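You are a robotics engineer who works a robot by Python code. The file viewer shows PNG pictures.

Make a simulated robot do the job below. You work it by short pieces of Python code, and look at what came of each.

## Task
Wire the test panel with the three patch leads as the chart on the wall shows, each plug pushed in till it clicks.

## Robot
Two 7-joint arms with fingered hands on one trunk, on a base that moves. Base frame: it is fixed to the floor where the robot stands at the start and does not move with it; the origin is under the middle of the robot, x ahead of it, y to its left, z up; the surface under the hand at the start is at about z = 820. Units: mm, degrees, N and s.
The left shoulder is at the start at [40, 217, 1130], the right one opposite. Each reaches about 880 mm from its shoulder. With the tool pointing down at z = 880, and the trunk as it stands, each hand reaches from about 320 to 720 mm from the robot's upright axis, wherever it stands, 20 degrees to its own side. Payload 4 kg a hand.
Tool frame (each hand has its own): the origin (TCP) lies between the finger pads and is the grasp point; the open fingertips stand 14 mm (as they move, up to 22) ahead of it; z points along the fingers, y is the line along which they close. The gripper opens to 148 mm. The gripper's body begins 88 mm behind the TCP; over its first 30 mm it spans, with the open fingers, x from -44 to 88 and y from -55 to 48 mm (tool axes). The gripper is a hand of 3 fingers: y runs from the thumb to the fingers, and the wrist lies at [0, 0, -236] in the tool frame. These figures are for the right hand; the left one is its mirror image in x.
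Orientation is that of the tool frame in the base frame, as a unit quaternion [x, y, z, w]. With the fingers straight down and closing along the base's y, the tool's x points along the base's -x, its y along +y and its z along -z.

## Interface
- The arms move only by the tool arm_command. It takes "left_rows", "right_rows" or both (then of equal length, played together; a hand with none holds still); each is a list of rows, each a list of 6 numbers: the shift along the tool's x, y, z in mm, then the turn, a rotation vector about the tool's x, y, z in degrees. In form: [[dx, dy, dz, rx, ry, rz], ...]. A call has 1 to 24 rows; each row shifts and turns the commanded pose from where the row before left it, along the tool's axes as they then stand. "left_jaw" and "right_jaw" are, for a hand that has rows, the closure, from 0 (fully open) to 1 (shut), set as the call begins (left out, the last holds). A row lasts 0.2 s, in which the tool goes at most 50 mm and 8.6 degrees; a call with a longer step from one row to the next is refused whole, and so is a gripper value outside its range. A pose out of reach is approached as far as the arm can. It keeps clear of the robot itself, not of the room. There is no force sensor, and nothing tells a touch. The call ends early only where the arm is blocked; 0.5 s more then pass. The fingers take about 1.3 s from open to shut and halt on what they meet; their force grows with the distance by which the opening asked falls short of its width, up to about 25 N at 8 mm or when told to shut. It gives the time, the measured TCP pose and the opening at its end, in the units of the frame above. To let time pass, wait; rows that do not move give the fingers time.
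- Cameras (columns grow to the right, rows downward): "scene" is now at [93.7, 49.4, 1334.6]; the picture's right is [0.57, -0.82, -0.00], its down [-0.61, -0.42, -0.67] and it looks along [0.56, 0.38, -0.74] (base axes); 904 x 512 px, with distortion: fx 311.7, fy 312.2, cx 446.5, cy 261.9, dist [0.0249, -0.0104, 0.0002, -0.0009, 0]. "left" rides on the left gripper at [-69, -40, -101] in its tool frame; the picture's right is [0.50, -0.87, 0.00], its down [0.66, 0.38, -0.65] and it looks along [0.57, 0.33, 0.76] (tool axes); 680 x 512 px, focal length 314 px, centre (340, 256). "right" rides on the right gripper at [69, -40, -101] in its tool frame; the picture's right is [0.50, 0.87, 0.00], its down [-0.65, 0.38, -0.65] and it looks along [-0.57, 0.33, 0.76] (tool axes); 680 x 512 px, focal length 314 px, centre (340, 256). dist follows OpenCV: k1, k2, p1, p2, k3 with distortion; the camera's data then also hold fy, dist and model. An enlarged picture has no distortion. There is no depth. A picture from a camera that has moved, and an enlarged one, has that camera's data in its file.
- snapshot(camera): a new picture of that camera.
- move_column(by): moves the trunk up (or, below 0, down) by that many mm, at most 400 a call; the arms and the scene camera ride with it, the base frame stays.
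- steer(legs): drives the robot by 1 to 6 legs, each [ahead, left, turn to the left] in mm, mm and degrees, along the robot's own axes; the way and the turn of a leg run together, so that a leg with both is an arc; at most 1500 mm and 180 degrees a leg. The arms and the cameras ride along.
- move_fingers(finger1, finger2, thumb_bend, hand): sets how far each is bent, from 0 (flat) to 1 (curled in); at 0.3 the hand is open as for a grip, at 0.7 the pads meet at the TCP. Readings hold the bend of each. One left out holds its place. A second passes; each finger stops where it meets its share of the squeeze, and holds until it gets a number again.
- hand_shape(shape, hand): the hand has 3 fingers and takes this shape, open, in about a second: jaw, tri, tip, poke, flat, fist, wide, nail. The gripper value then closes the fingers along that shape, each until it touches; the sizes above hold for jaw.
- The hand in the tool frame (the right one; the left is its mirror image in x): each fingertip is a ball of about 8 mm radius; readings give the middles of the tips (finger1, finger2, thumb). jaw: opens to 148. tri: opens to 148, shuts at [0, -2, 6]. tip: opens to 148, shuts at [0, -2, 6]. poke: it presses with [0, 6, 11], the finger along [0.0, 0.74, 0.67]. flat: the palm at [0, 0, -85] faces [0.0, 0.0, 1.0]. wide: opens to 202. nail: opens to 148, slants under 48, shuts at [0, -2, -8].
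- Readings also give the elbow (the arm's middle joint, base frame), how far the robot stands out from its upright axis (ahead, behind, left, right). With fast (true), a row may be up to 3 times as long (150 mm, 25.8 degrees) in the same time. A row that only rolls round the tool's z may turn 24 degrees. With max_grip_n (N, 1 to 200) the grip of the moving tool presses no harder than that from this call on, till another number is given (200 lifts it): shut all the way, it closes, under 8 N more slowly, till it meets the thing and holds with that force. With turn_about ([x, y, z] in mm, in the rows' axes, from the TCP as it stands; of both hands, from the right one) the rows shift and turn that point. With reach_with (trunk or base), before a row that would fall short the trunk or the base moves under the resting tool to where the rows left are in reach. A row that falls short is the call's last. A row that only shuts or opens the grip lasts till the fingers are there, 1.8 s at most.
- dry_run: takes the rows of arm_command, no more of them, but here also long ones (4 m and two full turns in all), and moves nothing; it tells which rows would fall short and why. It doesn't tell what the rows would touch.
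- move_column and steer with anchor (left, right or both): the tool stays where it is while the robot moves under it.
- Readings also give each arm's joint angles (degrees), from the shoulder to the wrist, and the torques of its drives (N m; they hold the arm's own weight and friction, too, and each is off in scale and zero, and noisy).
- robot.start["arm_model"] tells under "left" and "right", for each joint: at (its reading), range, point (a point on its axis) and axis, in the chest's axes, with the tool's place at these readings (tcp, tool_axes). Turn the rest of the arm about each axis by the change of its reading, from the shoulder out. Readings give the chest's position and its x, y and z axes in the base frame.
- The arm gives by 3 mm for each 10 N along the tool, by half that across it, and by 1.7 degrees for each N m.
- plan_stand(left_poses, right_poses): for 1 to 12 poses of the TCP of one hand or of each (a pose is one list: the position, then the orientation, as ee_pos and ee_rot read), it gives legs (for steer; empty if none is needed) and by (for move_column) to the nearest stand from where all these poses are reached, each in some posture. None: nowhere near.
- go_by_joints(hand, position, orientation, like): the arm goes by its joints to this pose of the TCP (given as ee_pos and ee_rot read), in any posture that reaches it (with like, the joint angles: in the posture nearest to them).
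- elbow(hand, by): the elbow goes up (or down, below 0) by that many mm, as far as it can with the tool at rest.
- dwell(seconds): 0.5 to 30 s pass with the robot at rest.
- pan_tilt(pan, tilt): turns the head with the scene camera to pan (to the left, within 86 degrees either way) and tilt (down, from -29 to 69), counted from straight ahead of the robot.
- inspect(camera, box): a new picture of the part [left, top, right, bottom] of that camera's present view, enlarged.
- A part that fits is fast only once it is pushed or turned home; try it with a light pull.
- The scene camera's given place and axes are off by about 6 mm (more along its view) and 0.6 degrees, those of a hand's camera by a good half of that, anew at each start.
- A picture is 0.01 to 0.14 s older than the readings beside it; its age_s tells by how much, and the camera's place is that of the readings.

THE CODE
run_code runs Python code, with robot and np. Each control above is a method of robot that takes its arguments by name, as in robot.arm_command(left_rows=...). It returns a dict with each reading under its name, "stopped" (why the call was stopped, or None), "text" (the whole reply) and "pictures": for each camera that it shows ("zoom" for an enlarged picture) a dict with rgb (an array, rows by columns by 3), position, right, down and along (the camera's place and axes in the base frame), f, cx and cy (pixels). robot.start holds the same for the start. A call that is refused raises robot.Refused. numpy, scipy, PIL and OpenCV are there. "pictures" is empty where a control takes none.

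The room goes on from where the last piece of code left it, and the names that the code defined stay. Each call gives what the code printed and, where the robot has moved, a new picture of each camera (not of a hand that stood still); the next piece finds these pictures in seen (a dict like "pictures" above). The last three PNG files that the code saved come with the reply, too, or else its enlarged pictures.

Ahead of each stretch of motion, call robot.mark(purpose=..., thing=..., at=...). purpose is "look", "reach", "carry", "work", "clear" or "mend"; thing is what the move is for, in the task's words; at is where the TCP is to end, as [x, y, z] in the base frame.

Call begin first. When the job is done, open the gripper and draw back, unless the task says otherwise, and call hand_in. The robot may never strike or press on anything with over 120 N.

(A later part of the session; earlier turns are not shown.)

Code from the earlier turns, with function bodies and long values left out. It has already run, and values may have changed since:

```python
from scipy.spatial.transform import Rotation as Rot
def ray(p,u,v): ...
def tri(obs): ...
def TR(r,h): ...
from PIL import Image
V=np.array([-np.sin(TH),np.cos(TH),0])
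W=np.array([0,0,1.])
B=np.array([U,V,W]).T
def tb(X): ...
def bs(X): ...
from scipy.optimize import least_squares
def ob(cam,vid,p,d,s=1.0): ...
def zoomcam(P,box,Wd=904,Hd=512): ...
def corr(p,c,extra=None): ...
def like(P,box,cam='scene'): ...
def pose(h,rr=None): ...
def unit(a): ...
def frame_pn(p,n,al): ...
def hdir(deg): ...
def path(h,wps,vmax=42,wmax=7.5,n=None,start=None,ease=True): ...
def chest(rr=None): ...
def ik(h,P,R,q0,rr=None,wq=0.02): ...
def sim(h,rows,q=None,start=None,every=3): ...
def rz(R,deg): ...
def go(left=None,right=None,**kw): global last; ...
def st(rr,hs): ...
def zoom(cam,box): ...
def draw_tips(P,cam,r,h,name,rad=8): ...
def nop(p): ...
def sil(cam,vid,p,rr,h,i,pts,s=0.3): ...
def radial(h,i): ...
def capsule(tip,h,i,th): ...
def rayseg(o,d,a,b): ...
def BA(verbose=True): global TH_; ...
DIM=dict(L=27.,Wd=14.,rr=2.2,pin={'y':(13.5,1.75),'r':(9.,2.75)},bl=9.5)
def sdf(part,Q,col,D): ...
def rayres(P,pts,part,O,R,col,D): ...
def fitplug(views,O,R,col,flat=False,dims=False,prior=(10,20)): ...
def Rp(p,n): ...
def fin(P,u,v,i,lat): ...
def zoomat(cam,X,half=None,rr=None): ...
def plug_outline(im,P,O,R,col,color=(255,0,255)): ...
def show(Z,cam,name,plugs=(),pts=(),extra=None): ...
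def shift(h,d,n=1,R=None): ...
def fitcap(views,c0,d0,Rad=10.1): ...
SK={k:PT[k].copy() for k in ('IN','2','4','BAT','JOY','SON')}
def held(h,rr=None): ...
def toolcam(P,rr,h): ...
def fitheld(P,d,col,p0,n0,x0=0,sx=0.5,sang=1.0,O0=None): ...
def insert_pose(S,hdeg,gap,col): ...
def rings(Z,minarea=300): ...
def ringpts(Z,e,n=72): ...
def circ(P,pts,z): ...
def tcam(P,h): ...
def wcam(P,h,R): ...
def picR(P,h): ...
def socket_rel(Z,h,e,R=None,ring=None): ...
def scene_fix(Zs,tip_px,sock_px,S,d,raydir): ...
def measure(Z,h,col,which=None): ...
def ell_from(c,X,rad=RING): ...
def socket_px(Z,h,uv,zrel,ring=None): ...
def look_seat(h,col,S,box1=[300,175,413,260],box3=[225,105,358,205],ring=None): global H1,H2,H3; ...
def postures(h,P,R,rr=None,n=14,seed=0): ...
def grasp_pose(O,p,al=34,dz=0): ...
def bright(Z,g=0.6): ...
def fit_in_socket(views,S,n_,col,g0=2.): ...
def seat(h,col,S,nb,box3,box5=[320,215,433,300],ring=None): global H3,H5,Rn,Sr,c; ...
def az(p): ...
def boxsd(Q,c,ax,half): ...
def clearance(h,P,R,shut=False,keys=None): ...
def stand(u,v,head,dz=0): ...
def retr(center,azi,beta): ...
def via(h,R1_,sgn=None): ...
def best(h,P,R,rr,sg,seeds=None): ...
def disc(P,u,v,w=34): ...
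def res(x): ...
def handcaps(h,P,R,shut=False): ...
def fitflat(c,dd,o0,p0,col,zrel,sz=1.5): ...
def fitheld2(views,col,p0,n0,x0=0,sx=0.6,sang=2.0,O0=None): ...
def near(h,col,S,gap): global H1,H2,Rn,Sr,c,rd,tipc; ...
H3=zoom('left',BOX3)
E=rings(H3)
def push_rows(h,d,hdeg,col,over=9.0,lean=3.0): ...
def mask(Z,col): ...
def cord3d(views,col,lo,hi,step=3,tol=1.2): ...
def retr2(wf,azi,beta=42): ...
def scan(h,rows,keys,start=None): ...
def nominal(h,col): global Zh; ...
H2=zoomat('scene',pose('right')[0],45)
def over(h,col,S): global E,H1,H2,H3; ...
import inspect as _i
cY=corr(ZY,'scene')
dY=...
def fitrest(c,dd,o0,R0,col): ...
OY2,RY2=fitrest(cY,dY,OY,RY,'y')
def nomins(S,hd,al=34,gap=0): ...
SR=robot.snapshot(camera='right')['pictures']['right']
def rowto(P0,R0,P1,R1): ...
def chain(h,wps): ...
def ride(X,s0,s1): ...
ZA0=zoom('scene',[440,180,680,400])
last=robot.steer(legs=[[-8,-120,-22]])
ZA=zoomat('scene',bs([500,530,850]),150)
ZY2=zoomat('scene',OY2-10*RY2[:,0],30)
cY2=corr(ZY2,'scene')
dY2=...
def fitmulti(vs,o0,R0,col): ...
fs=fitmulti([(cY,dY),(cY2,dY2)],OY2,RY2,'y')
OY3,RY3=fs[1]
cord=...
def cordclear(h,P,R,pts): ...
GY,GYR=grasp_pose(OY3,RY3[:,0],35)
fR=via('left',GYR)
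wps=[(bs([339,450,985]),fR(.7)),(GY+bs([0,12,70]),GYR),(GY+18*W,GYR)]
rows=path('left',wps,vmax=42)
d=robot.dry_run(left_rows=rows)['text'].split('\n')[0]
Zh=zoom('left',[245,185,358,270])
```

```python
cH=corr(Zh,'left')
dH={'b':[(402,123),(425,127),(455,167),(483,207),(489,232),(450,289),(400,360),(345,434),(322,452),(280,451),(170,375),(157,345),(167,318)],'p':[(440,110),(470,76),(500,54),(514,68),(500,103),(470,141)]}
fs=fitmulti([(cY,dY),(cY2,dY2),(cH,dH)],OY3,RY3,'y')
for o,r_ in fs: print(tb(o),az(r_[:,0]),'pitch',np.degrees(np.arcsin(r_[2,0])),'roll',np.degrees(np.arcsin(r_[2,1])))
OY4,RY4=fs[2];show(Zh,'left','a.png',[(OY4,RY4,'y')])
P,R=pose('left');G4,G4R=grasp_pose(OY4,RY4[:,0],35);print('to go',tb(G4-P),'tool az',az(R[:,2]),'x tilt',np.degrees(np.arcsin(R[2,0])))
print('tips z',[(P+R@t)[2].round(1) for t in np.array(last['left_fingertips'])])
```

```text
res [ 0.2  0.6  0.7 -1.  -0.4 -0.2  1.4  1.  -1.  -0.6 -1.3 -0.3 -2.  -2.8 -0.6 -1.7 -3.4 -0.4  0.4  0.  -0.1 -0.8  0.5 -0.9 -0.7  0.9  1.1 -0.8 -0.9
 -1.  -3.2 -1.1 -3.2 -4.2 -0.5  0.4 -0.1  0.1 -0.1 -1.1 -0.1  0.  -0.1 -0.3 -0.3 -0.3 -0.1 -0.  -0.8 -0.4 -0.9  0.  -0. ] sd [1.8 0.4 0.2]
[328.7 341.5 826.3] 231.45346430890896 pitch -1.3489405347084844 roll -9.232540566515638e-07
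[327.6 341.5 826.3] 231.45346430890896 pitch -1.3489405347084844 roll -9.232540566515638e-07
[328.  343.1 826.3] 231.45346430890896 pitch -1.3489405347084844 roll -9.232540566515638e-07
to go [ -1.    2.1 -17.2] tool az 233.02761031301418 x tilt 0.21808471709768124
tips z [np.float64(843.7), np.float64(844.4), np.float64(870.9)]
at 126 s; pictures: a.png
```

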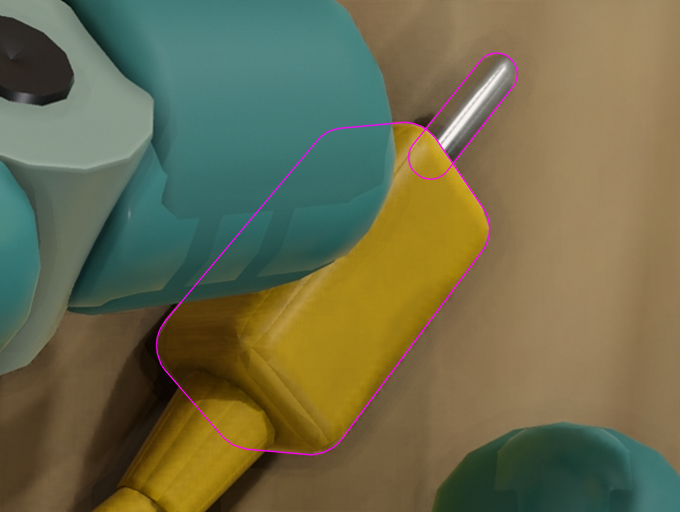

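```python
G4=G4-0.7*G4R[:,0]-0.4*W
rr=go(left=path('left',[(G4,G4R)],n=3));nominal('left','y')
Image.fromarray(zoomat('scene',OY3-10*RY3[:,0],30)['rgb']).save('b.png')
```

```text
t 127.5 stopped None
left [338.9 357.2 839.8] z [-0.503, -0.648, -0.573] y [0.36, 0.446, -0.82] open 27.9 [0.63, 0.63, 0.62] [[-19.2, 9.0, 6.3], [18.1, 10.4, 5.0], [-0.3, -21.5, 5.8]] 
  q [76.7, 28.3, -98.7, 100.9, -66.3, 52.3, -84.9] elb [ 400.3  776.8 1046.3] tq [15.67, 0.34, 5.56, 2.24, 0.1, 0.09, 0.05]
at 128 s; pictures: scene, left, a.png, b.png
```

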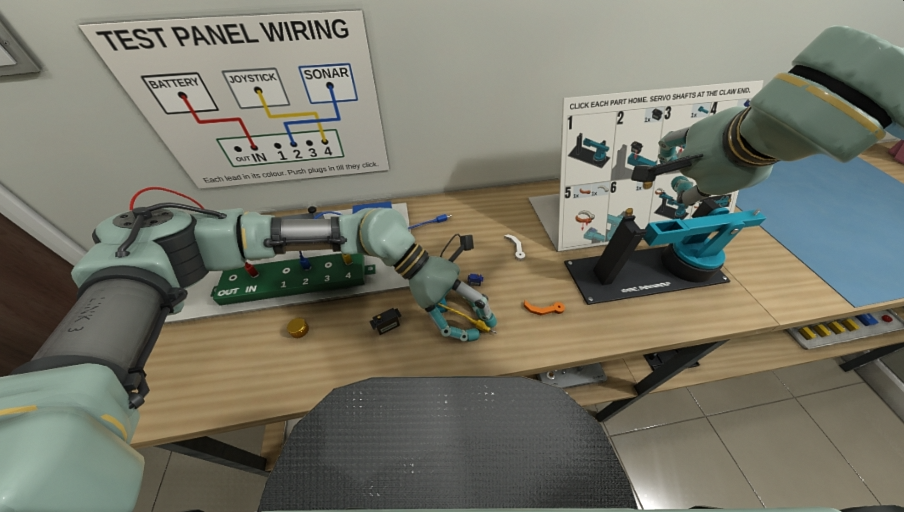

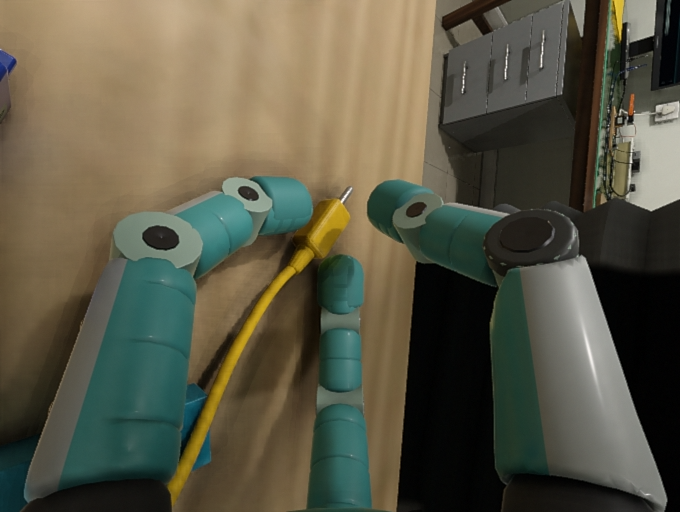

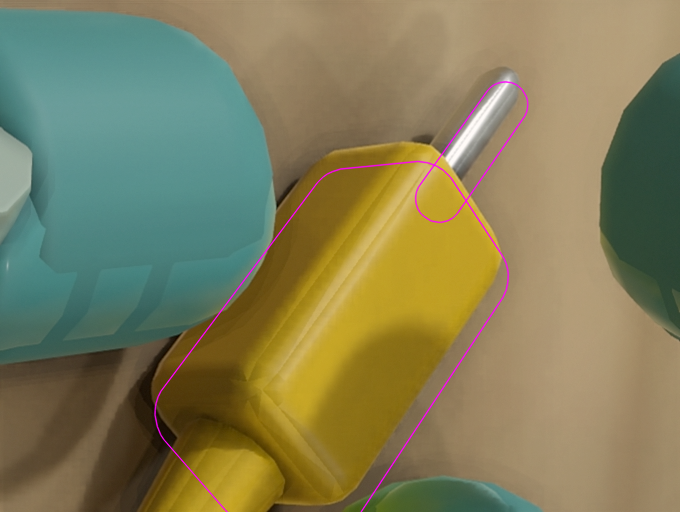

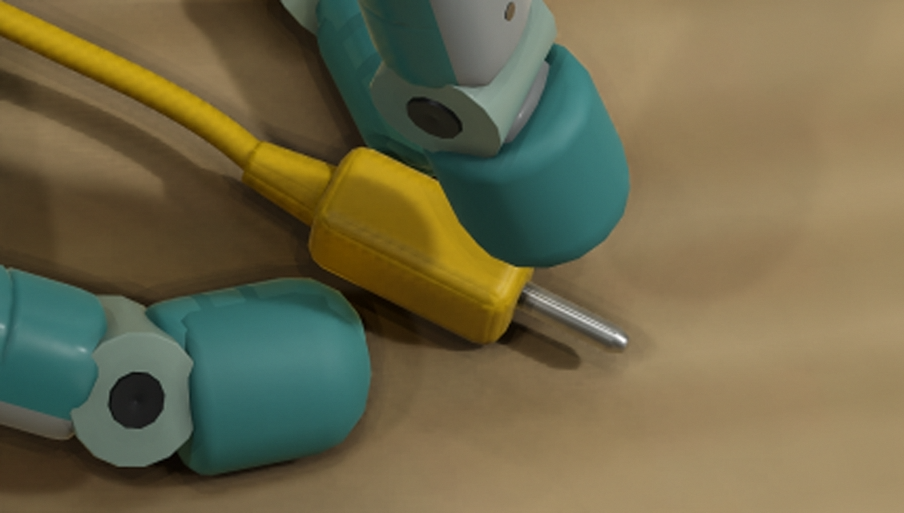

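```python
rr=go(left=[[0]*6],left_jaw=1.0)
print(last['left_grip_width'],last['left_fingertips'])
nominal('left','y')
if 4<last['left_grip_width']<9:
    robot.mark(purpose='carry',thing='yellow plug to JOYSTICK',at=[float(x) for x in nomins(SK['JOY'],240,35,30)[0].round()])
    rr=go(left=shift('left',[3,4,10],1)+shift('left',[14,14,40],2))
    H1=zoom('left',[267,175,380,260]);Image.fromarray(bright(H1,.8)).save('b.png')
    P,R=pose('left');Image.fromarray(bright(zoomat('scene',P+R@[0,0,15],30),.9)).save('c.png')
```

```text
t 129.7 stopped None
left [339.9 356.7 838.7] z [-0.503, -0.648, -0.572] y [0.356, 0.448, -0.82] open 7.6 [0.69, 0.68, 0.73] [[-9.3, 4.6, 4.6], [12.2, 5.1, 4.0], [-0.3, -3.3, 2.4]] 
  q [76.6, 28.4, -98.8, 100.8, -66.3, 52.3, -84.9] elb [ 401.4  776.5 1043.1] tq [16.49, 0.56, 6.58, 2.07, 0.34, 0.0, 0.02]
7.6 [[-9.3, 4.6, 4.6], [12.2, 5.1, 4.0], [-0.3, -3.3, 2.4]]
t 130.9 stopped None
left [356.8 374.9 887.7] z [-0.504, -0.644, -0.575] y [0.358, 0.45, -0.818] open 7.4 [0.69, 0.68, 0.73] [[-9.3, 4.6, 4.6], [12.2, 5.1, 4.0], [-0.3, -3.3, 2.4]] 
  q [82.1, 31.4, -97.1, 102.1, -63.2, 57.3, -85.9] elb [ 401.7  798.8 1077.6] tq [16.59, 0.24, 7.12, 1.42, 0.57, 0.09, -0.01]
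at 131 s; pictures: scene, left, a.png, b.png, c.png
```

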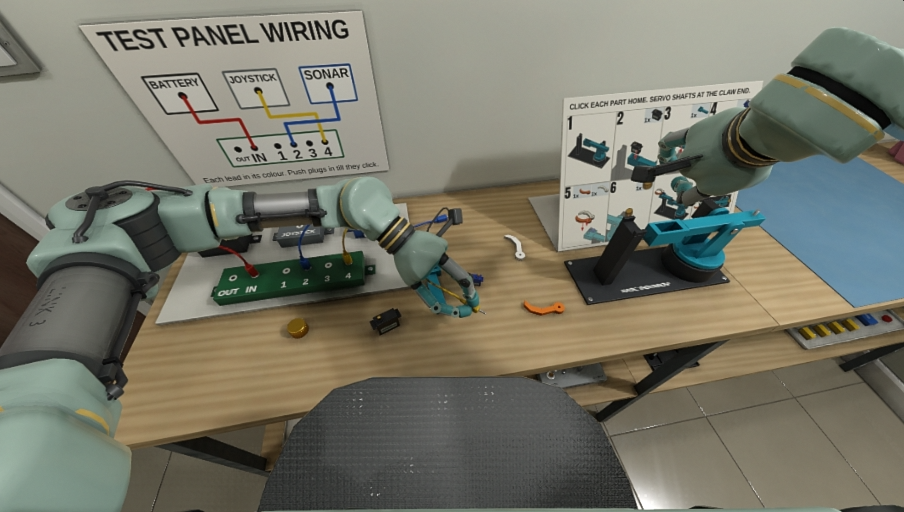

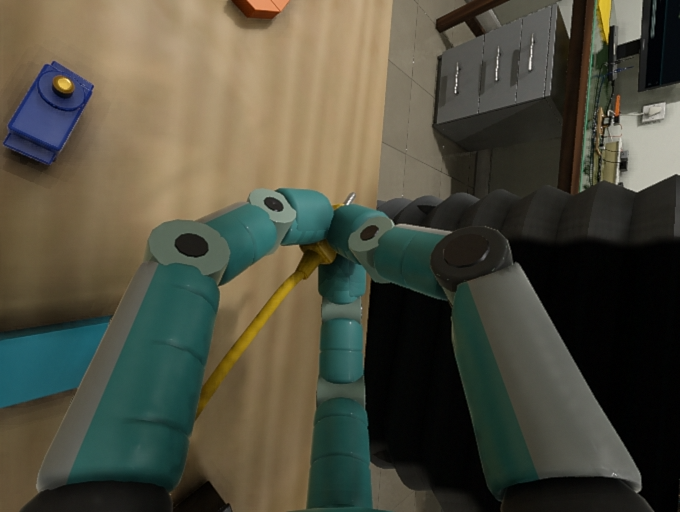

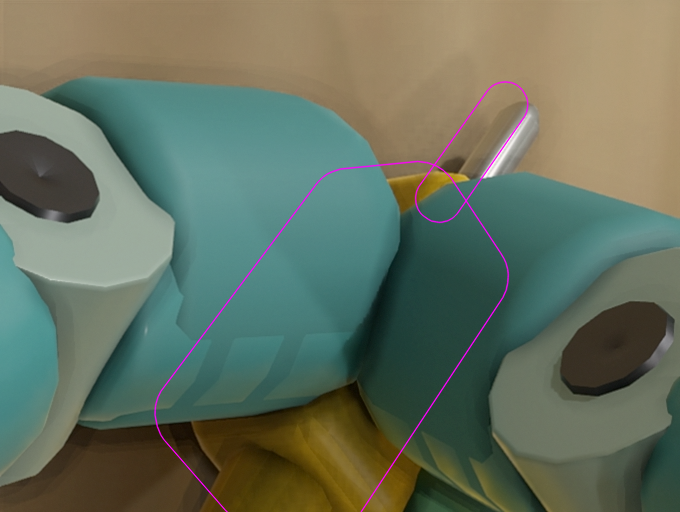

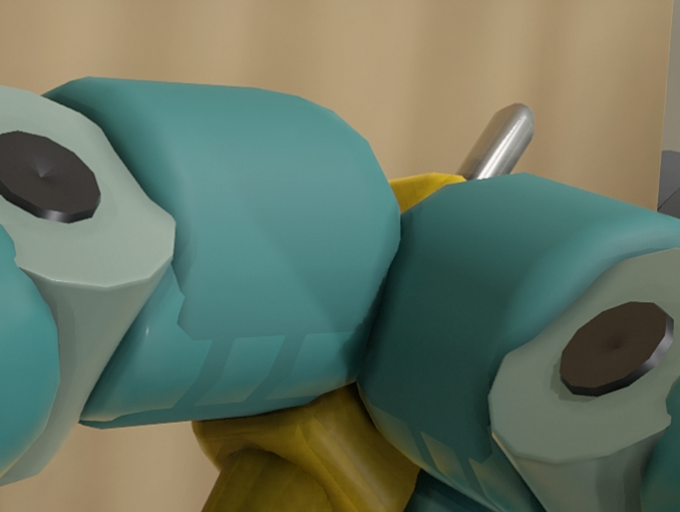

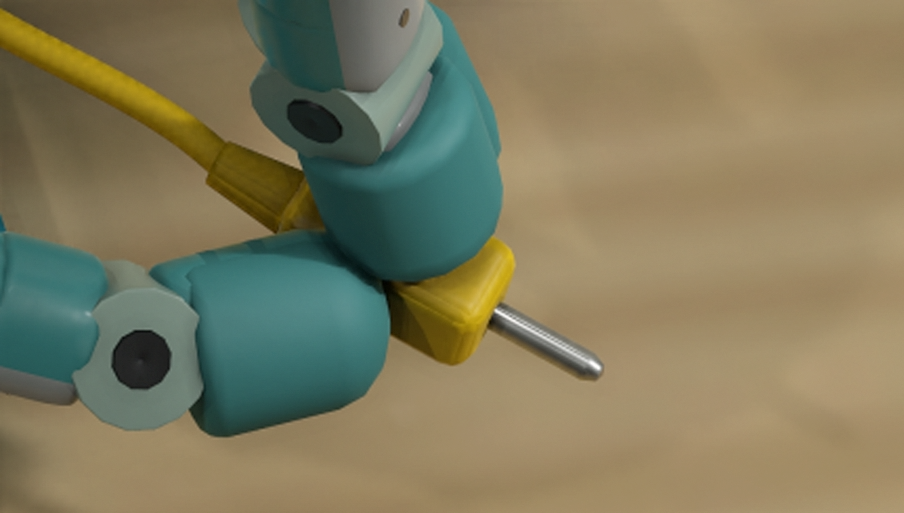

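```python
P,R=pose('left');Zs=zoomat('scene',P+R@[0,0,15],30);H1=zoom('left',[267,175,380,260]);H1b=zoom('left',[267,215,380,300])
Image.fromarray(bright(H1b,.6)).save('a.png')
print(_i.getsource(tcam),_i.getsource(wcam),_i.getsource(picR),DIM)
inR0=frame_pn(V,W,35).T@Rp(V,W)
dh={'b':[(394,180),(432,173),(460,177),(192,425),(204,449),(417,470),(404,508)],'p':[(463,168),(495,118),(518,103),(535,120),(528,148),(508,174)]}
inO,inR=fitheld2([(tcam(H1,'left'),dh)],'y',inR0[:,0],inR0[:,2],x0=1.4,sx=.5,sang=3)
im=bright(H1,.8);plug_outline(im,tcam(H1,'left'),inO,inR,'y');Image.fromarray(im).save('b.png')
show(Zs,'scene','c.png',[(P+R@inO,R@inR,'y')]);print(np.degrees(Rot.from_matrix(inR0.T@inR).as_rotvec()))
```

```text
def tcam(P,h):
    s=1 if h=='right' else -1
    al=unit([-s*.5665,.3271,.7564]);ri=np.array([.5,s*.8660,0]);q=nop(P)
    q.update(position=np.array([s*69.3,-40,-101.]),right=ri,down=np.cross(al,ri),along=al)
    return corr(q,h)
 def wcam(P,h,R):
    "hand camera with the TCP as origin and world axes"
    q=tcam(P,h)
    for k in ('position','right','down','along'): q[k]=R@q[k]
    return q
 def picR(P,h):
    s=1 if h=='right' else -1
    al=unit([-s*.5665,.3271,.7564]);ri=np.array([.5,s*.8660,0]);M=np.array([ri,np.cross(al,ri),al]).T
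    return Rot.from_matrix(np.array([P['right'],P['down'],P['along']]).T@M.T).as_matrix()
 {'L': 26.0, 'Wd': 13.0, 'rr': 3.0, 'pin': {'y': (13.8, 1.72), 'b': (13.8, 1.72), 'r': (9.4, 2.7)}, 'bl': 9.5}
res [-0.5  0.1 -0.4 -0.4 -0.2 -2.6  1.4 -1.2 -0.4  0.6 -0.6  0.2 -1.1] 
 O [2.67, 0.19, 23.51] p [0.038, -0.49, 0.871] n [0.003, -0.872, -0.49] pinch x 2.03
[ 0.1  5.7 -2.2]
at 131 s; pictures: a.png, b.png, c.png
```

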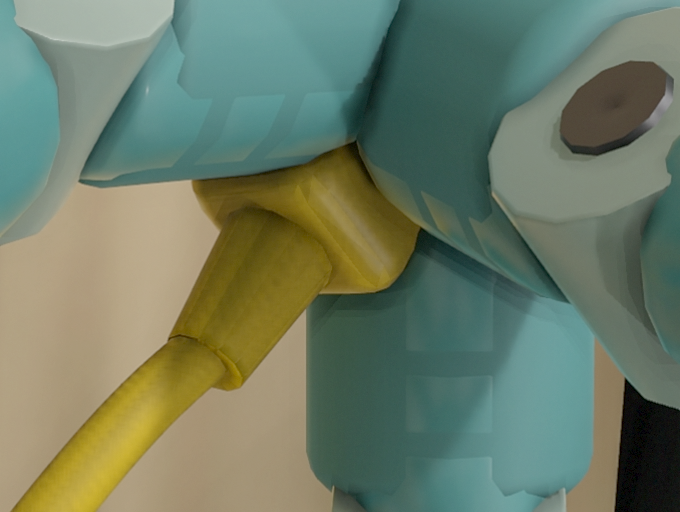

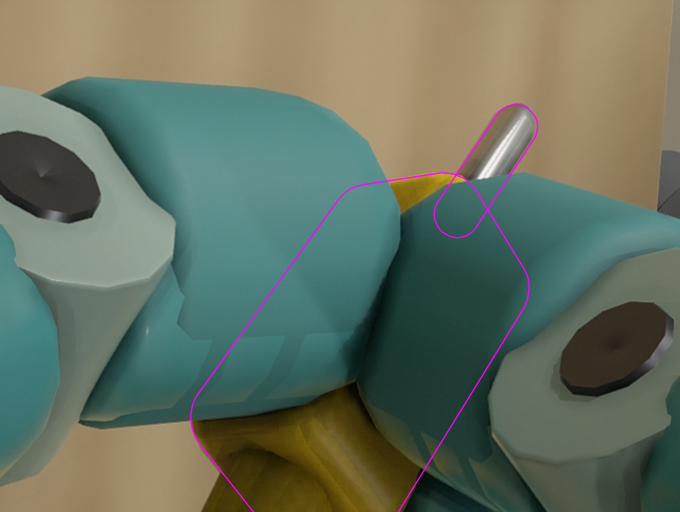

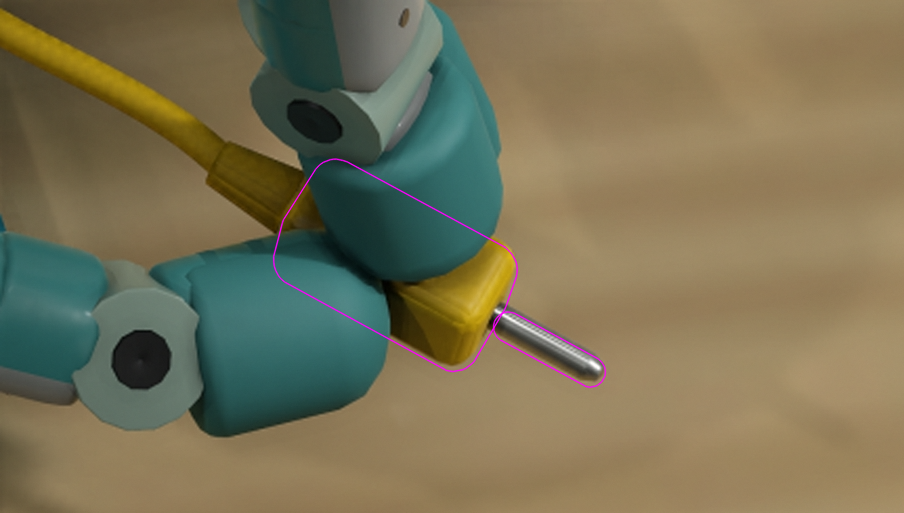

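```python
def scene_in_tool(Zs,P,R):
    c=dict(corr(Zs,'scene'));c['position']=R.T@(c['position']-P)
    for k in ('right','down','along'): c[k]=R.T@c[k]
    return c
def fitjoint(hv,sv,col,O0,R0,x0=1.2,sx=.6,sang=5):
    "hv/sv: [(cam in tool frame, silhouettes, sleeve end px or None)]; the scene views get a free offset"
    def un(x): return O0+x[:3],R0@Rot.from_rotvec(np.radians(x[3:6])).as_matrix()
    def res(x):
        o,r_=un(x);out=[]
        for vs,off,s in ((hv,np.zeros(3),.12),(sv,x[6:9],.2)):
            for c,d,e in vs:
                for part,pts in d.items(): out+=list(np.array(rayres(c,pts,part,o+off,r_,col,DIM))/s)
                if e is not None:
                    a,dd=ray(c,*e);X=o+off-(DIM['L']+DIM['bl'])*r_[:,0]-a;er=X-(X@dd)*dd;out+=[er@c['right']/.25,er@c['down']/.25]
        return np.r_[out,((o-17*r_[:,0])[0]-x0)/sx,x[3:6]/sang,x[6:9]/1.5]
    s=least_squares(res,np.zeros(9),jac='3-point',loss='soft_l1',f_scale=2);o,r_=un(s.x)
    print('res',s.fun[:-7].round(1),'\nsd',np.sqrt(np.diag(np.linalg.inv(s.jac.T@s.jac))).round(2),'off',s.x[6:].round(2),'\n O',o.round(2),'p',r_[:,0].round(3).tolist(),'n',r_[:,2].round(3).tolist(),'pinch x %.2f'%(o-17*r_[:,0])[0],'rot',np.degrees(Rot.from_matrix(R0.T@r_).as_rotvec()).round(1));return o,r_,s.x[6:]
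dh={'b':[(394,180),(432,173),(460,177),(192,425),(204,449)],'p':[(463,168),(495,118),(518,103),(535,120),(528,148),(508,174)]}
dhb={'b':[(418,232),(408,265),(392,286),(372,293),(330,293),(192,186),(204,210)]}
ds={'b':[(497,238),(510,247),(515,262),(470,357),(455,365),(430,355),(398,339)],'p':[(515,310),(590,351),(604,371),(588,381),(500,336)]}
inO,inR,off=fitjoint([(tcam(H1,'left'),dh,None),(tcam(H1b,'left'),dhb,(205,362))],[(scene_in_tool(Zs,P,R),ds,(217,162))],'y',np.array([1.5,.3,22.]),inR0,x0=1.4)
im=bright(H1b,.6);plug_outline(im,tcam(H1b,'left'),inO,inR,'y');Image.fromarray(im).save('a.png')
im=bright(H1,.8);plug_outline(im,tcam(H1,'left'),inO,inR,'y');Image.fromarray(im).save('b.png')
show(Zs,'scene','c.png',[(P+R@(inO+off),R@inR,'y')])
```

```text
res [-0.4  0.7 -0.6 -0.2 -0.6 -1.4 -0.7  0.8 -0.6  0.3 -1.5 -4.1  0.7  0.8 -0.2 -0.2 -0.1 -0.   0.6 -1.8 -0.1  0.4  0.1  0.   0.2 -1.  -0.1 -0.7 -0.6
  0.9 -0.2  0.4  1.5  0.7] 
sd [0.2 0.1 0.3 1.8 0.3 0.3 0.8 1.1 0.6] off [ 0.6 -0.7 -0.1] 
 O [ 2.3 -0.1 22.7] p [0.037, -0.481, 0.876] n [0.028, -0.876, -0.482] pinch x 1.64 rot [ 1.5  6.2 -2.2]
at 131 s; pictures: a.png, b.png, c.png
```

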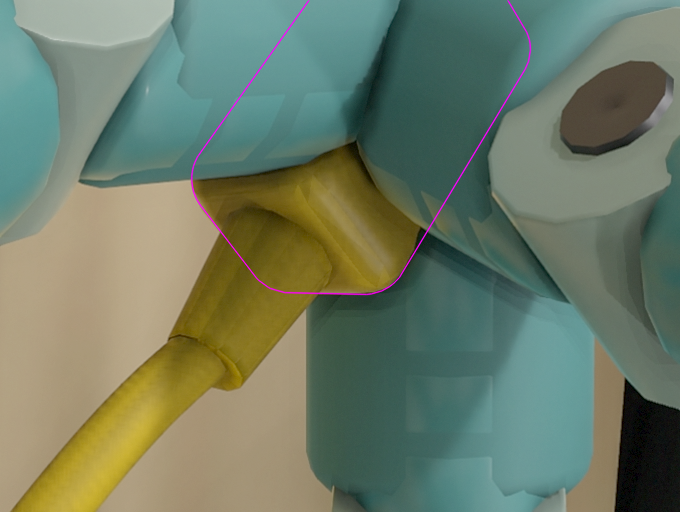

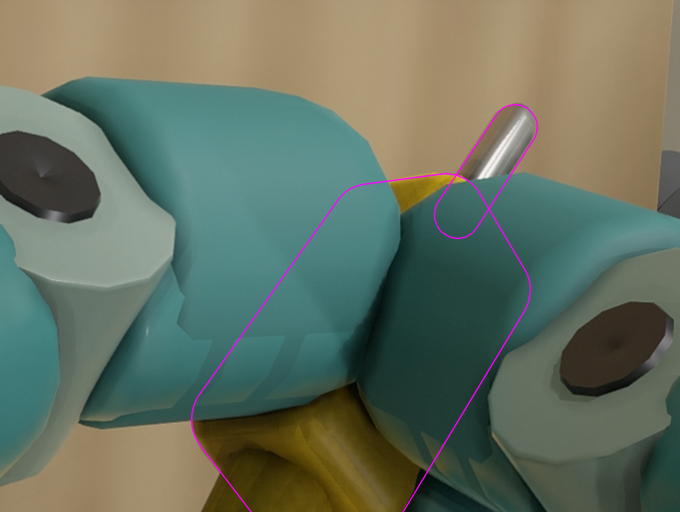

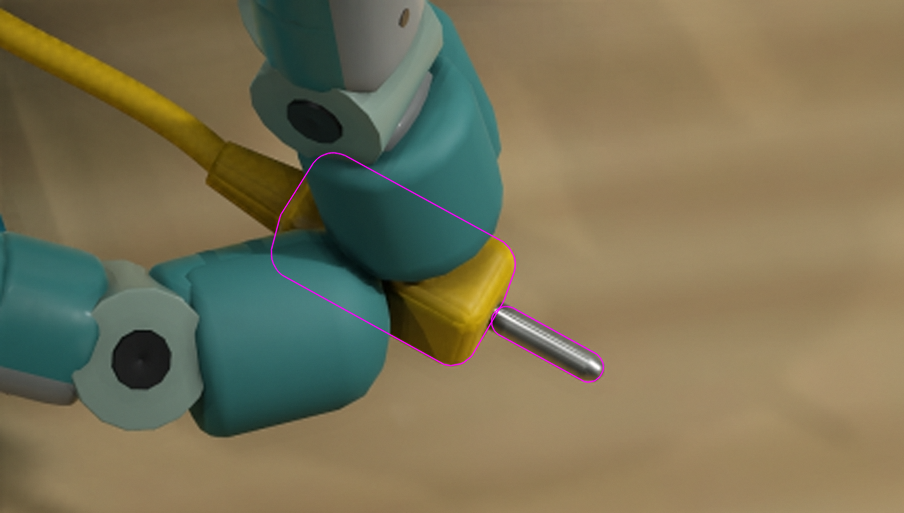

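```python
from scipy.interpolate import CubicSpline
from scipy.spatial import cKDTree
def cordfit(views,col,ctrl,L=365):
    "spline through free control points; views: [(pic,cam,centreline px)]"
    ctrl=np.array(ctrl,float);n=len(ctrl)
    def curve(x):
        C=ctrl.copy();C[1:-1]+=x.reshape(-1,3);return CubicSpline(np.linspace(0,1,n),C)(np.linspace(0,1,200))
    cams=[corr(Z,cam) for Z,cam,_ in views]
    def res(x):
        C=curve(x);out=[];Cb=C@B.T
        for c,(Z,cam,px) in zip(cams,views):
            for u,v in px:
                o,d=ray(c,u,v);X=Cb-o;E_=X-np.outer(X@d,d);a=E_[:-1];b=E_[1:]-a;t=np.clip(-(a*b).sum(1)/(b*b).sum(1),0,1);out.append(np.linalg.norm(a+t[:,None]*b,axis=1).min()/1.0)
        s=np.linalg.norm(np.diff(C,axis=0),axis=1)
        return np.r_[out,(s.sum()-L)/10,np.diff(C[::10],2,axis=0).ravel()/8,x/60]
    s=least_squares(res,np.zeros(3*(n-2)));print(np.round(s.fun[:sum(len(v[2]) for v in views)+1],1));return curve(s.x)
bl=cordfit([(ZA,'scene',[(216,215),(218,175),(240,135),(270,111),(305,104),(350,114),(395,132),(500,157),(550,147),(600,132)]),(ZA0,'scene',[(240,130),(250,102),(275,75),(308,62),(340,75),(420,135),(480,141),(515,139)]),(SR,'right',[(390,285),(410,315),(440,342),(470,357),(400,329),(370,323)])],'b',
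 [[513,668,888],[535,655,925],[575,620,925],[590,570,875],[595,510,840],[610,455,828],[630,399,826.5]],L=345)
print(bl[::12].round().astype(int).tolist())
for hd in (200,220,240,250,260,270):
    Pj,Rj=insert_pose(SK['JOY'],hd,-13.8,'y');print(hd,tb(Pj),min(cordclear('left',Pj,Rj,bl[::4])),clearance('left',Pj,Rj,True,keys=['stick','wall','son','bat']),best('left',Pj,Rj,last,1,[(-130,-90)]))
```

```text
[0.3 0.5 0.4 0.  0.3 0.4 0.  0.5 0.5 0.8 0.  1.2 0.1 0.6 0.5 0.3 0.5 1.  0.1 0.4 0.1 0.2 0.4 0.2 2.1]
[[513, 668, 888], [514, 665, 902], [518, 663, 913], [526, 660, 922], [535, 655, 928], [548, 648, 932], [561, 638, 933], [575, 624, 931], [585, 606, 923], [590, 583, 906], [590, 557, 884], [590, 531, 863], [593, 505, 849], [600, 480, 840], [608, 457, 835], [617, 434, 832], [626, 412, 829]]
200 [627.8 690.6 875.3] 8 {'stick': np.float64(5.1), 'bat': np.float64(82.3), 'son': np.float64(72.0), 'wall': np.float64(85.5)} m 25 q [101, 45, -115, 99, -139, 81, -109] elb [367, 874, 1167]
220 [630.3 687.7 875.3] -3 {'stick': np.float64(1.5), 'bat': np.float64(89.2), 'son': np.float64(61.0), 'wall': np.float64(73.0)} m 26 q [102, 38, -117, 93, -138, 91, -95] elb [388, 833, 1175]
240 [633.5 685.7 875.3] 5 {'stick': np.float64(2.5), 'bat': np.float64(96.8), 'son': np.float64(45.5), 'wall': np.float64(61.6)} m 29 q [100, 31, -117, 82, -135, 100, -86] elb [403, 792, 1172]
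250 [635.4 685.2 875.3] 15 {'stick': np.float64(4.6), 'bat': np.float64(101.1), 'son': np.float64(41.2), 'wall': np.float64(46.3)} m 30 q [99, 28, -117, 75, -133, 105, -83] elb [409, 773, 1167]
260 [637.3 685.1 875.3] 24 {'stick': np.float64(7.2), 'bat': np.float64(105.5), 'son': np.float64(38.8), 'wall': np.float64(25.5)} m 30 q [98, 25, -116, 67, -132, 109, -81] elb [414, 754, 1160]
270 [639.2 685.2 875.3] 33 {'stick': np.float64(5.5), 'bat': np.float64(107.0), 'son': np.float64(38.3), 'wall': np.float64(6.5)} m 31 q [96, 22, -116, 59, -131, 114, -80] elb [418, 733, 1152]
at 131 s; pictures: none, as the robot has not moved
```

```python
Zk=zoomat('scene',bs([655,678,862]),25);Image.fromarray(Zk['rgb']).save('a.png')
Xk,e=tri([(corr(ZA,'scene'),252,94),(corr(ZA0,'scene'),262,43.5),(corr(SR,'right'),1100/2,421/2)]);print('knob top',tb(Xk),e)
Xk2,e=tri([(corr(ZA0,'scene'),261.5,46),(corr(SR,'right'),1093/2,415/2)]);print('knob mid',tb(Xk2),e)
Xj,e=tri([(corr(ZA0,'scene'),226.5,72.5),(corr(SR,'right'),1077/2,306/2)]);print('joy',tb(Xj),e)
def stickclear(h,P,R,shut,c=(665,666),top=873,rad=9):
    m=999
    for a,b,r_ in handcaps(h,P,R,shut):
        X=(a+np.linspace(0,1,20)[:,None]*(b-a))@B;dr=np.maximum(np.hypot(X[:,0]-c[0],X[:,1]-c[1])-rad,0);dz=np.maximum(X[:,2]-top,0);m=min(m,np.hypot(dr,dz).min()-r_)
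    return round(float(m),1)
for hd in (170,185,200,240,250,255,260,265):
    Pj,Rj=insert_pose(SK['JOY'],hd,-13.8,'y');print(hd,stickclear('left',Pj,Rj,True),stickclear('left',Pj,Rj,'mid'),min(cordclear('left',Pj,Rj,bl[::4])),clearance('left',Pj,Rj,True,keys=['wall']))
```

```text
knob top [662.6 665.8 876.8] [1.2, 0.3, 1.2]
knob mid [662.5 666.2 874.4] [0.6, 0.6]
joy [636.8 696.3 856.3] [0.3, 0.3]
170 15.9 12.9 4 {'wall': np.float64(92.1)}
185 11.8 8.3 9 {'wall': np.float64(92.7)}
200 8.0 4.4 8 {'wall': np.float64(85.5)}
240 5.6 4.3 5 {'wall': np.float64(61.6)}
250 7.1 6.8 15 {'wall': np.float64(46.3)}
255 8.2 8.3 21 {'wall': np.float64(35.7)}
260 9.3 9.9 24 {'wall': np.float64(25.5)}
265 8.3 8.1 28 {'wall': np.float64(15.7)}
at 131 s; pictures: a.png
```

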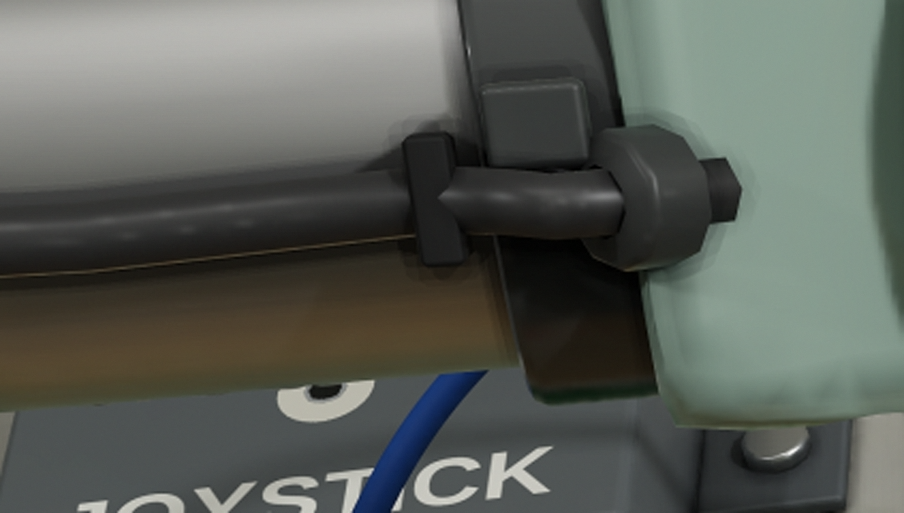

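```python
kw=dict(c=(662.6,666),top=877.5,rad=9)
for hd in (170,185,240,250,255,260,265):
    Pj,Rj=insert_pose(SK['JOY'],hd,-13.8,'y');print(hd,stickclear('left',Pj,Rj,True,**kw),stickclear('left',Pj,Rj,'mid',**kw))
hd=257;Pj,Rj=insert_pose(SK['JOY'],hd,18,'y');fR=via('left',Rj)
wps=[(bs([440,425,965]),fR(.25)),(bs([560,520,1005]),fR(.62)),(bs([625,625,995]),fR(.92)),(Pj+bs([0,-4,38]),Rj),(Pj,Rj)]
rows=path('left',wps,vmax=36,wmax=7);print(len(rows),scan('left',rows,['wall','son','stick']));sim('left',rows)
print(robot.dry_run(left_rows=rows)['text'].split('\n')[0])
```

```text
170 13.2 10.3
185 8.4 5.0
240 2.3 1.5
250 4.4 4.7
255 5.8 6.5
260 7.2 8.1
265 5.9 5.8
17 {'stick': 17.7, 'son': 57.3, 'wall': 31.3}
0 [367.8 380.7 900.8] q [ 85.  31. -98. 101. -64.  60. -85.] e 0.0 elb [ 405.  792. 1095.] wr [ 481.  528. 1046.]
3 [435.9 422.2 962.8] q [ 102.   30. -104.   94.  -69.   75.  -80.] e 0.0 elb [ 403.  784. 1190.] wr [ 516.  531. 1155.]
6 [511.8 475.2 995.5] q [ 113.   24. -113.   81.  -77.   90.  -85.] e 0.0 elb [ 393.  753. 1253.] wr [ 554.  528. 1221.]
9 [ 577.3  541.4 1004.5] q [ 118.   18. -125.   70.  -86.   98.  -90.] e 0.0 elb [ 387.  719. 1280.] wr [ 585.  527. 1240.]
12 [624.2 621.9 995.6] q [ 119.   15. -136.   66.  -96.   99.  -88.] e 0.0 elb [ 387.  703. 1282.] wr [ 603.  538. 1215.]
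15 [637.  684.1 925.3] q [ 113.   18. -141.   70. -104.   92.  -78.] e 0.0 elb [ 400.  724. 1245.] wr [ 607.  574. 1132.]
16 [636.7 685.1 907.1] q [ 111.   19. -141.   70. -105.   91.  -76.] e 0.0 elb [ 404.  725. 1234.] wr [ 607.  575. 1113.]
every row is in reach
at 131 s; pictures: scene
```

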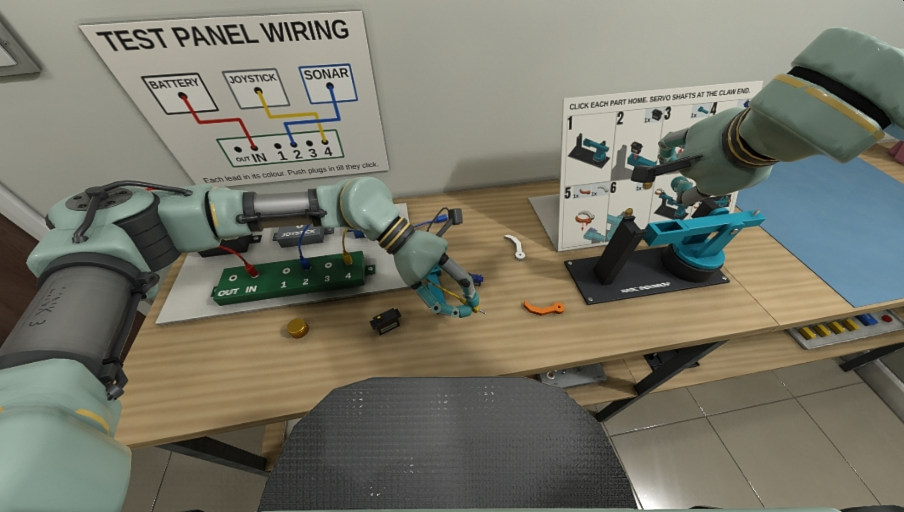

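```python
robot.mark(purpose='carry',thing='yellow plug to JOYSTICK',at=[float(x) for x in Pj.round()])
rr=go(left=rows);over('left','y',SK['JOY'])
```

```text
t 134.9 stopped None
left [638.4 684.1 907.9] z [0.127, 0.466, -0.876] y [0.157, 0.862, 0.482] open 7.1 [0.69, 0.68, 0.73] [[-9.3, 4.6, 4.6], [12.2, 5.1, 4.0], [-0.3, -3.3, 2.4]] 
  q [107.1, 23.4, -127.5, 71.7, -119.6, 101.9, -78.9] elb [ 409.   752.5 1210.5] tq [19.89, -0.87, 4.84, -1.91, -0.45, 0.03, 0.02]
[((387.412109375, 312.31982421875), (102.86469268798828, 138.00973510742188), 124.72460174560547)]
at 135 s; pictures: scene, left, a.png, b.png, c.png
```

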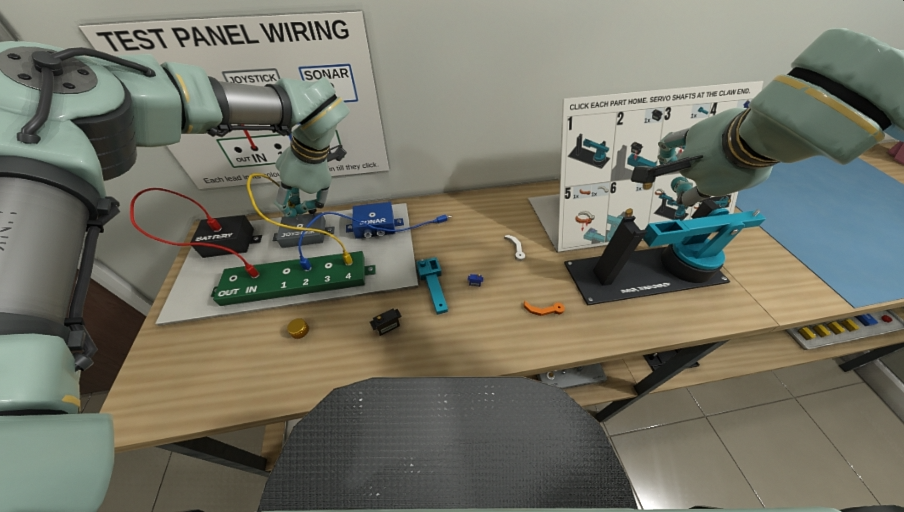

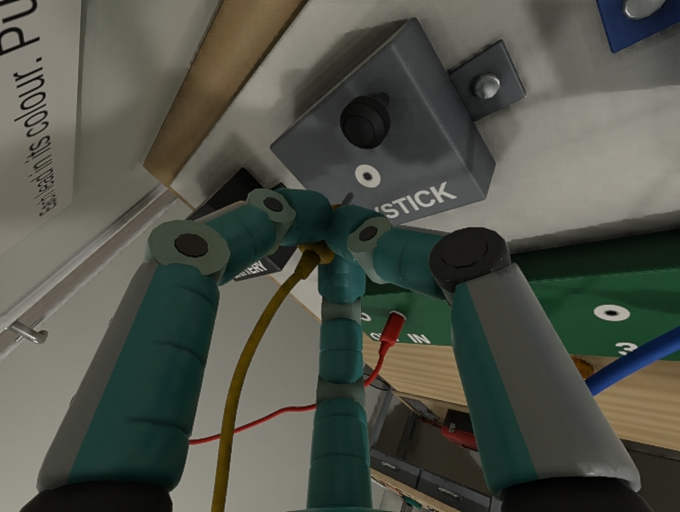

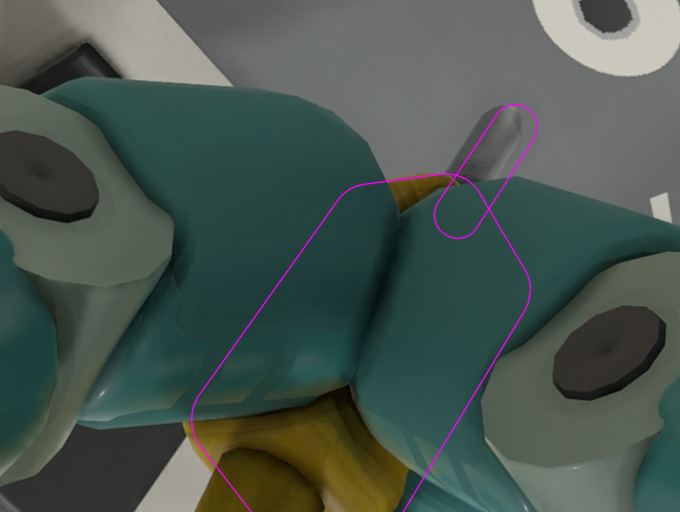

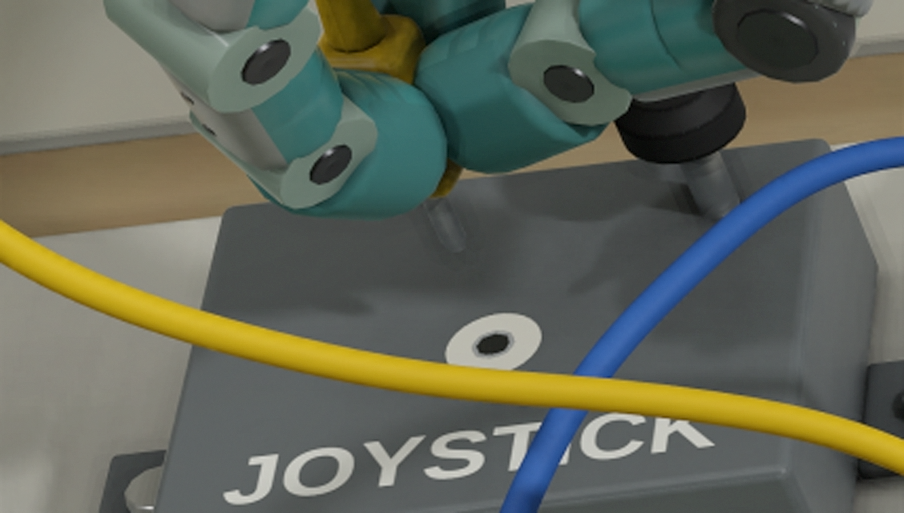

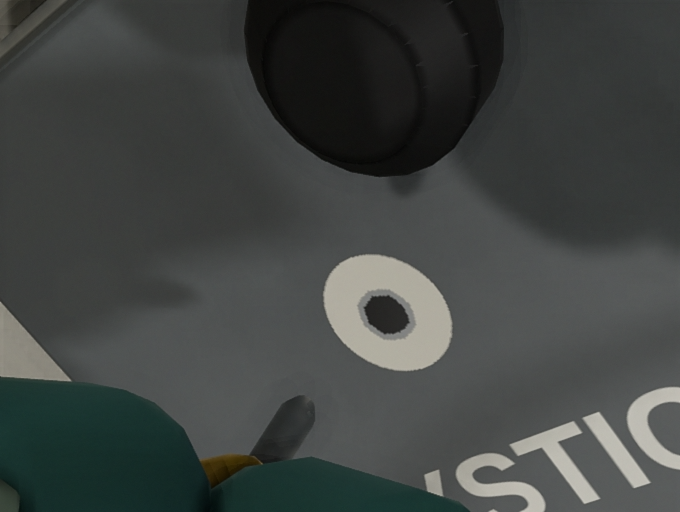

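```python
H1b=zoom('left',[267,215,380,300])
def stretch(Z,lo,hi): return np.clip((Z['rgb'].astype(float)-lo)*255/(hi-lo),0,255).astype(np.uint8)
Image.fromarray(stretch(H1,10,130)).save('a.png');Image.fromarray(stretch(H1b,0,120)).save('b.png');Image.fromarray(stretch(H2,20,140)).save('c.png')
```

```text
at 135 s; pictures: a.png, b.png, c.png
```

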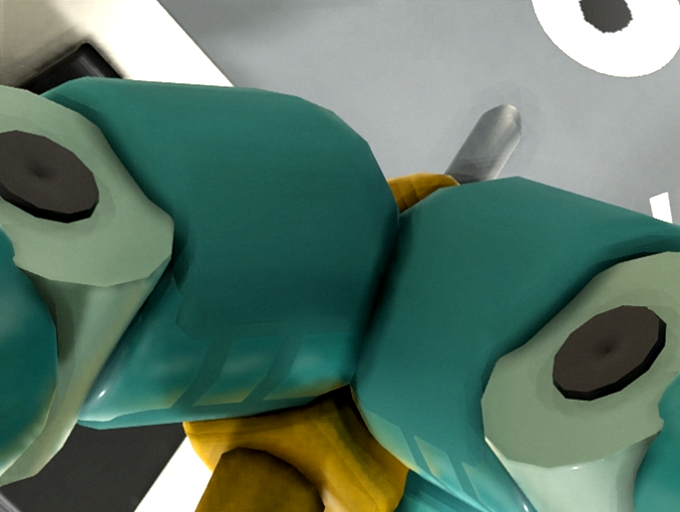

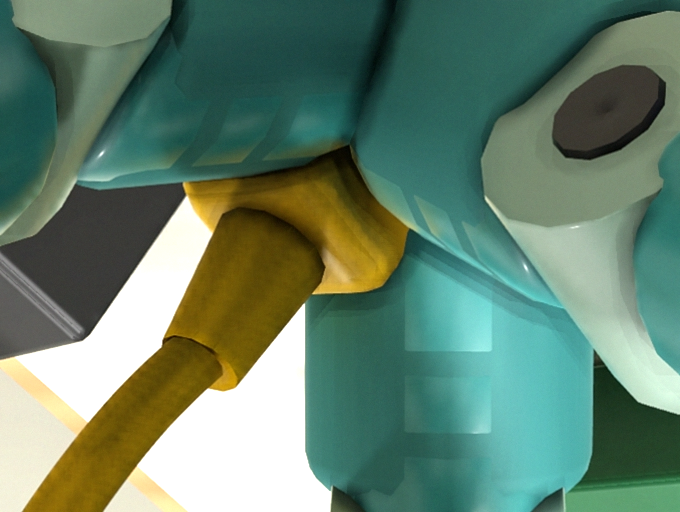

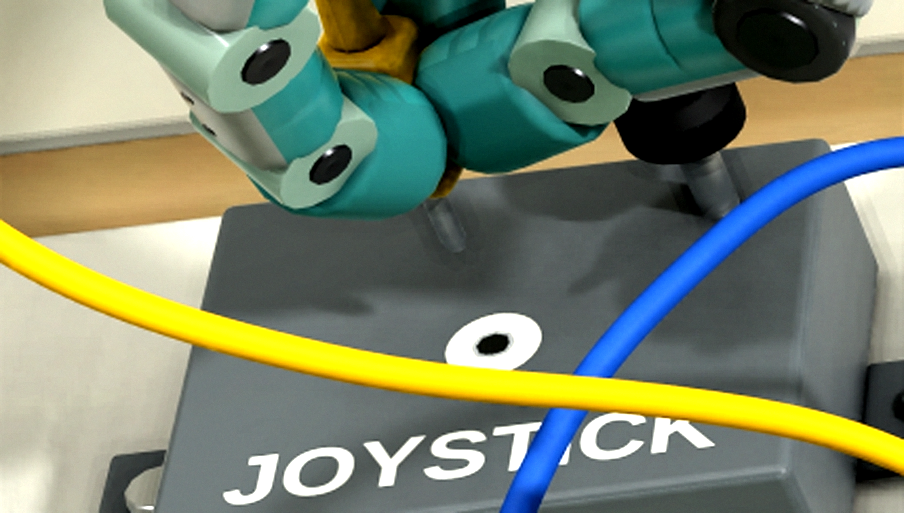

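```python
P,R=pose('left');Rn=picR(H1,'left')
dh={'b':[(389,180),(420,174),(448,175),(184,425),(196,452)],'p':[(447,170),(484,115),(505,104),(522,120),(517,146),(498,174)]}
dhb={'b':[(407,235),(398,264),(383,285),(364,293),(320,293),(184,187),(196,212)]}
ds={'b':[(390,15),(412,22),(424,42),(460,175),(450,194)],'p':[(424,212),(440,243),(458,253),(466,240),(448,204)]}
inO1,inR1,off=fitjoint([(tcam(H1,'left'),dh,None),(tcam(H1b,'left'),dhb,(199,364))],[(scene_in_tool(H2,P,Rn),ds,None)],'y',inO,inR,x0=1.2,sx=.5,sang=2)
inO,inR=inO1,inR1
Sr,sd=socket_rel(H3,'left',E[0]);l,pr=DIM['pin']['y'];tipc=Rn@(inO+(l-pr)*inR[:,0]);d=tb(tipc-Sr);print('tip ball - socket',d,sd,'socket',tb(P+Sr),'pin dir',tb(Rn@inR[:,0]).round(3).tolist())
c=wcam(H1,'left',Rn);rd=unit(tipc-c['position'])
k=scene_fix(H2,(452,240),(493.5,343),SK['JOY'],tipc-Sr,rd)
im=stretch(H2,20,140);plug_outline(im,scene_in_tool(H2,P,Rn),inO+off,inR,'y');Image.fromarray(im).save('a.png')
im=stretch(H1,10,130);plug_outline(im,tcam(H1,'left'),inO,inR,'y');Image.fromarray(im).save('b.png')
```

```text
res [-0.6  0.3  0.4 -0.7 -0.1  0.1 -0.4  0.6 -0.5  0.4 -0.3 -4.  -0.1  0.6  0.3  0.  -0.5  0.1  0.3 -2.3  0.6  0.2  0.1  0.2  0.5  0.4 -0.2  0.3  0.1
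 -0.7] 
sd [0.2 0.1 0.3 1.4 0.2 0.2 1.1 0.2 1.3] off [ 1.8 -1.6  1.1] 
 O [ 2.   0.8 23. ] p [0.034, -0.47, 0.882] n [0.026, -0.882, -0.471] pinch x 1.45 rot [-0.1  0.7  0.1]
tip ball - socket [ 2.4 -0.9 18.9] 0.018197146675217605 socket [637.  696.8 857. ] pin dir [0.003, 0.011, -1.0]
scene: pred [454.3 236.1] seen (452, 240) px/mm [-3.4  5.4] slide 0.70 left [0.1 0.1]
at 135 s; pictures: a.png, b.png
```

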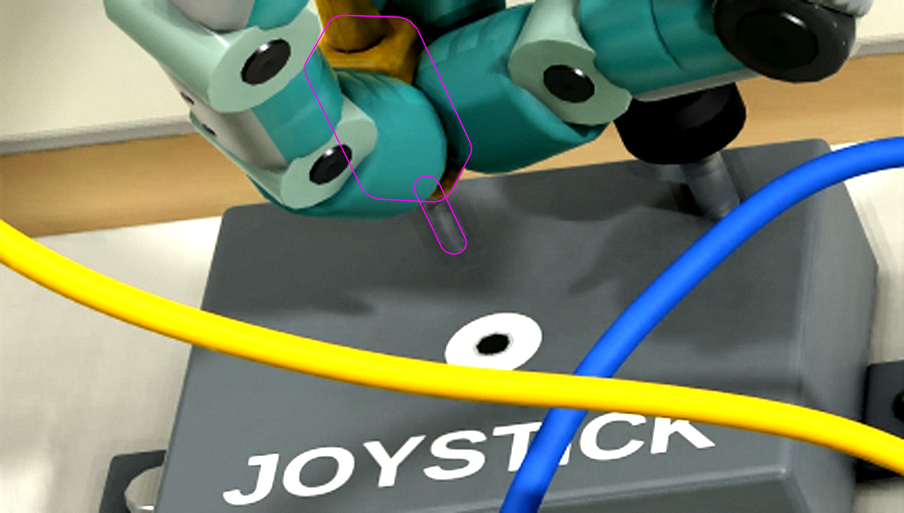

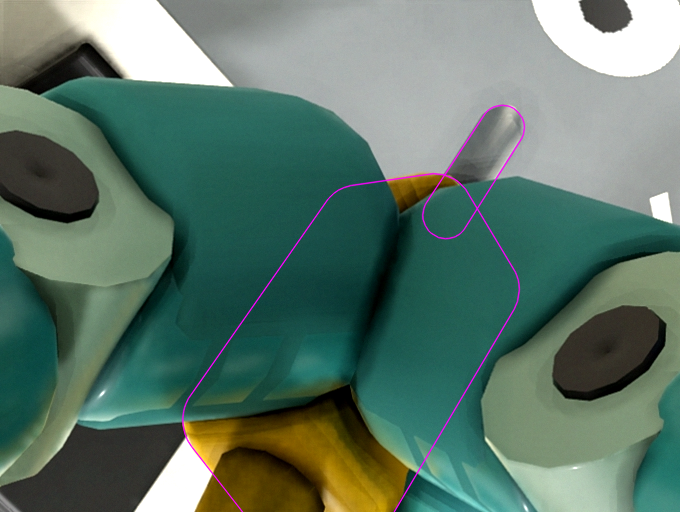

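```python
d2=tb(tipc+0.5*k*rd-Sr)
rr=go(left=shift('left',[-d2[0],-d2[1],-(d2[2]-pr-3)],3,Rn));near('left','y',SK['JOY'],3)
Image.fromarray(stretch(H2,20,160)).save('b.png')
```

```text
t 136.1 stopped None
left [635.7 686.1 893.5] z [0.127, 0.466, -0.876] y [0.157, 0.862, 0.482] open 7.0 [0.69, 0.68, 0.73] [[-9.3, 4.6, 4.6], [12.2, 5.1, 4.0], [-0.3, -3.3, 2.4]] 
  q [105.7, 23.7, -127.4, 72.4, -120.2, 100.7, -77.3] elb [ 408.5  755.  1204.2] tq [19.36, -1.33, 5.1, -1.68, -0.47, 0.04, 0.12]
tip ball - socket [ 0.5 -0.3  5.1] 0.09 hole px [409.8 243.7]
at 136 s; pictures: scene, left, a.png, b.png
```

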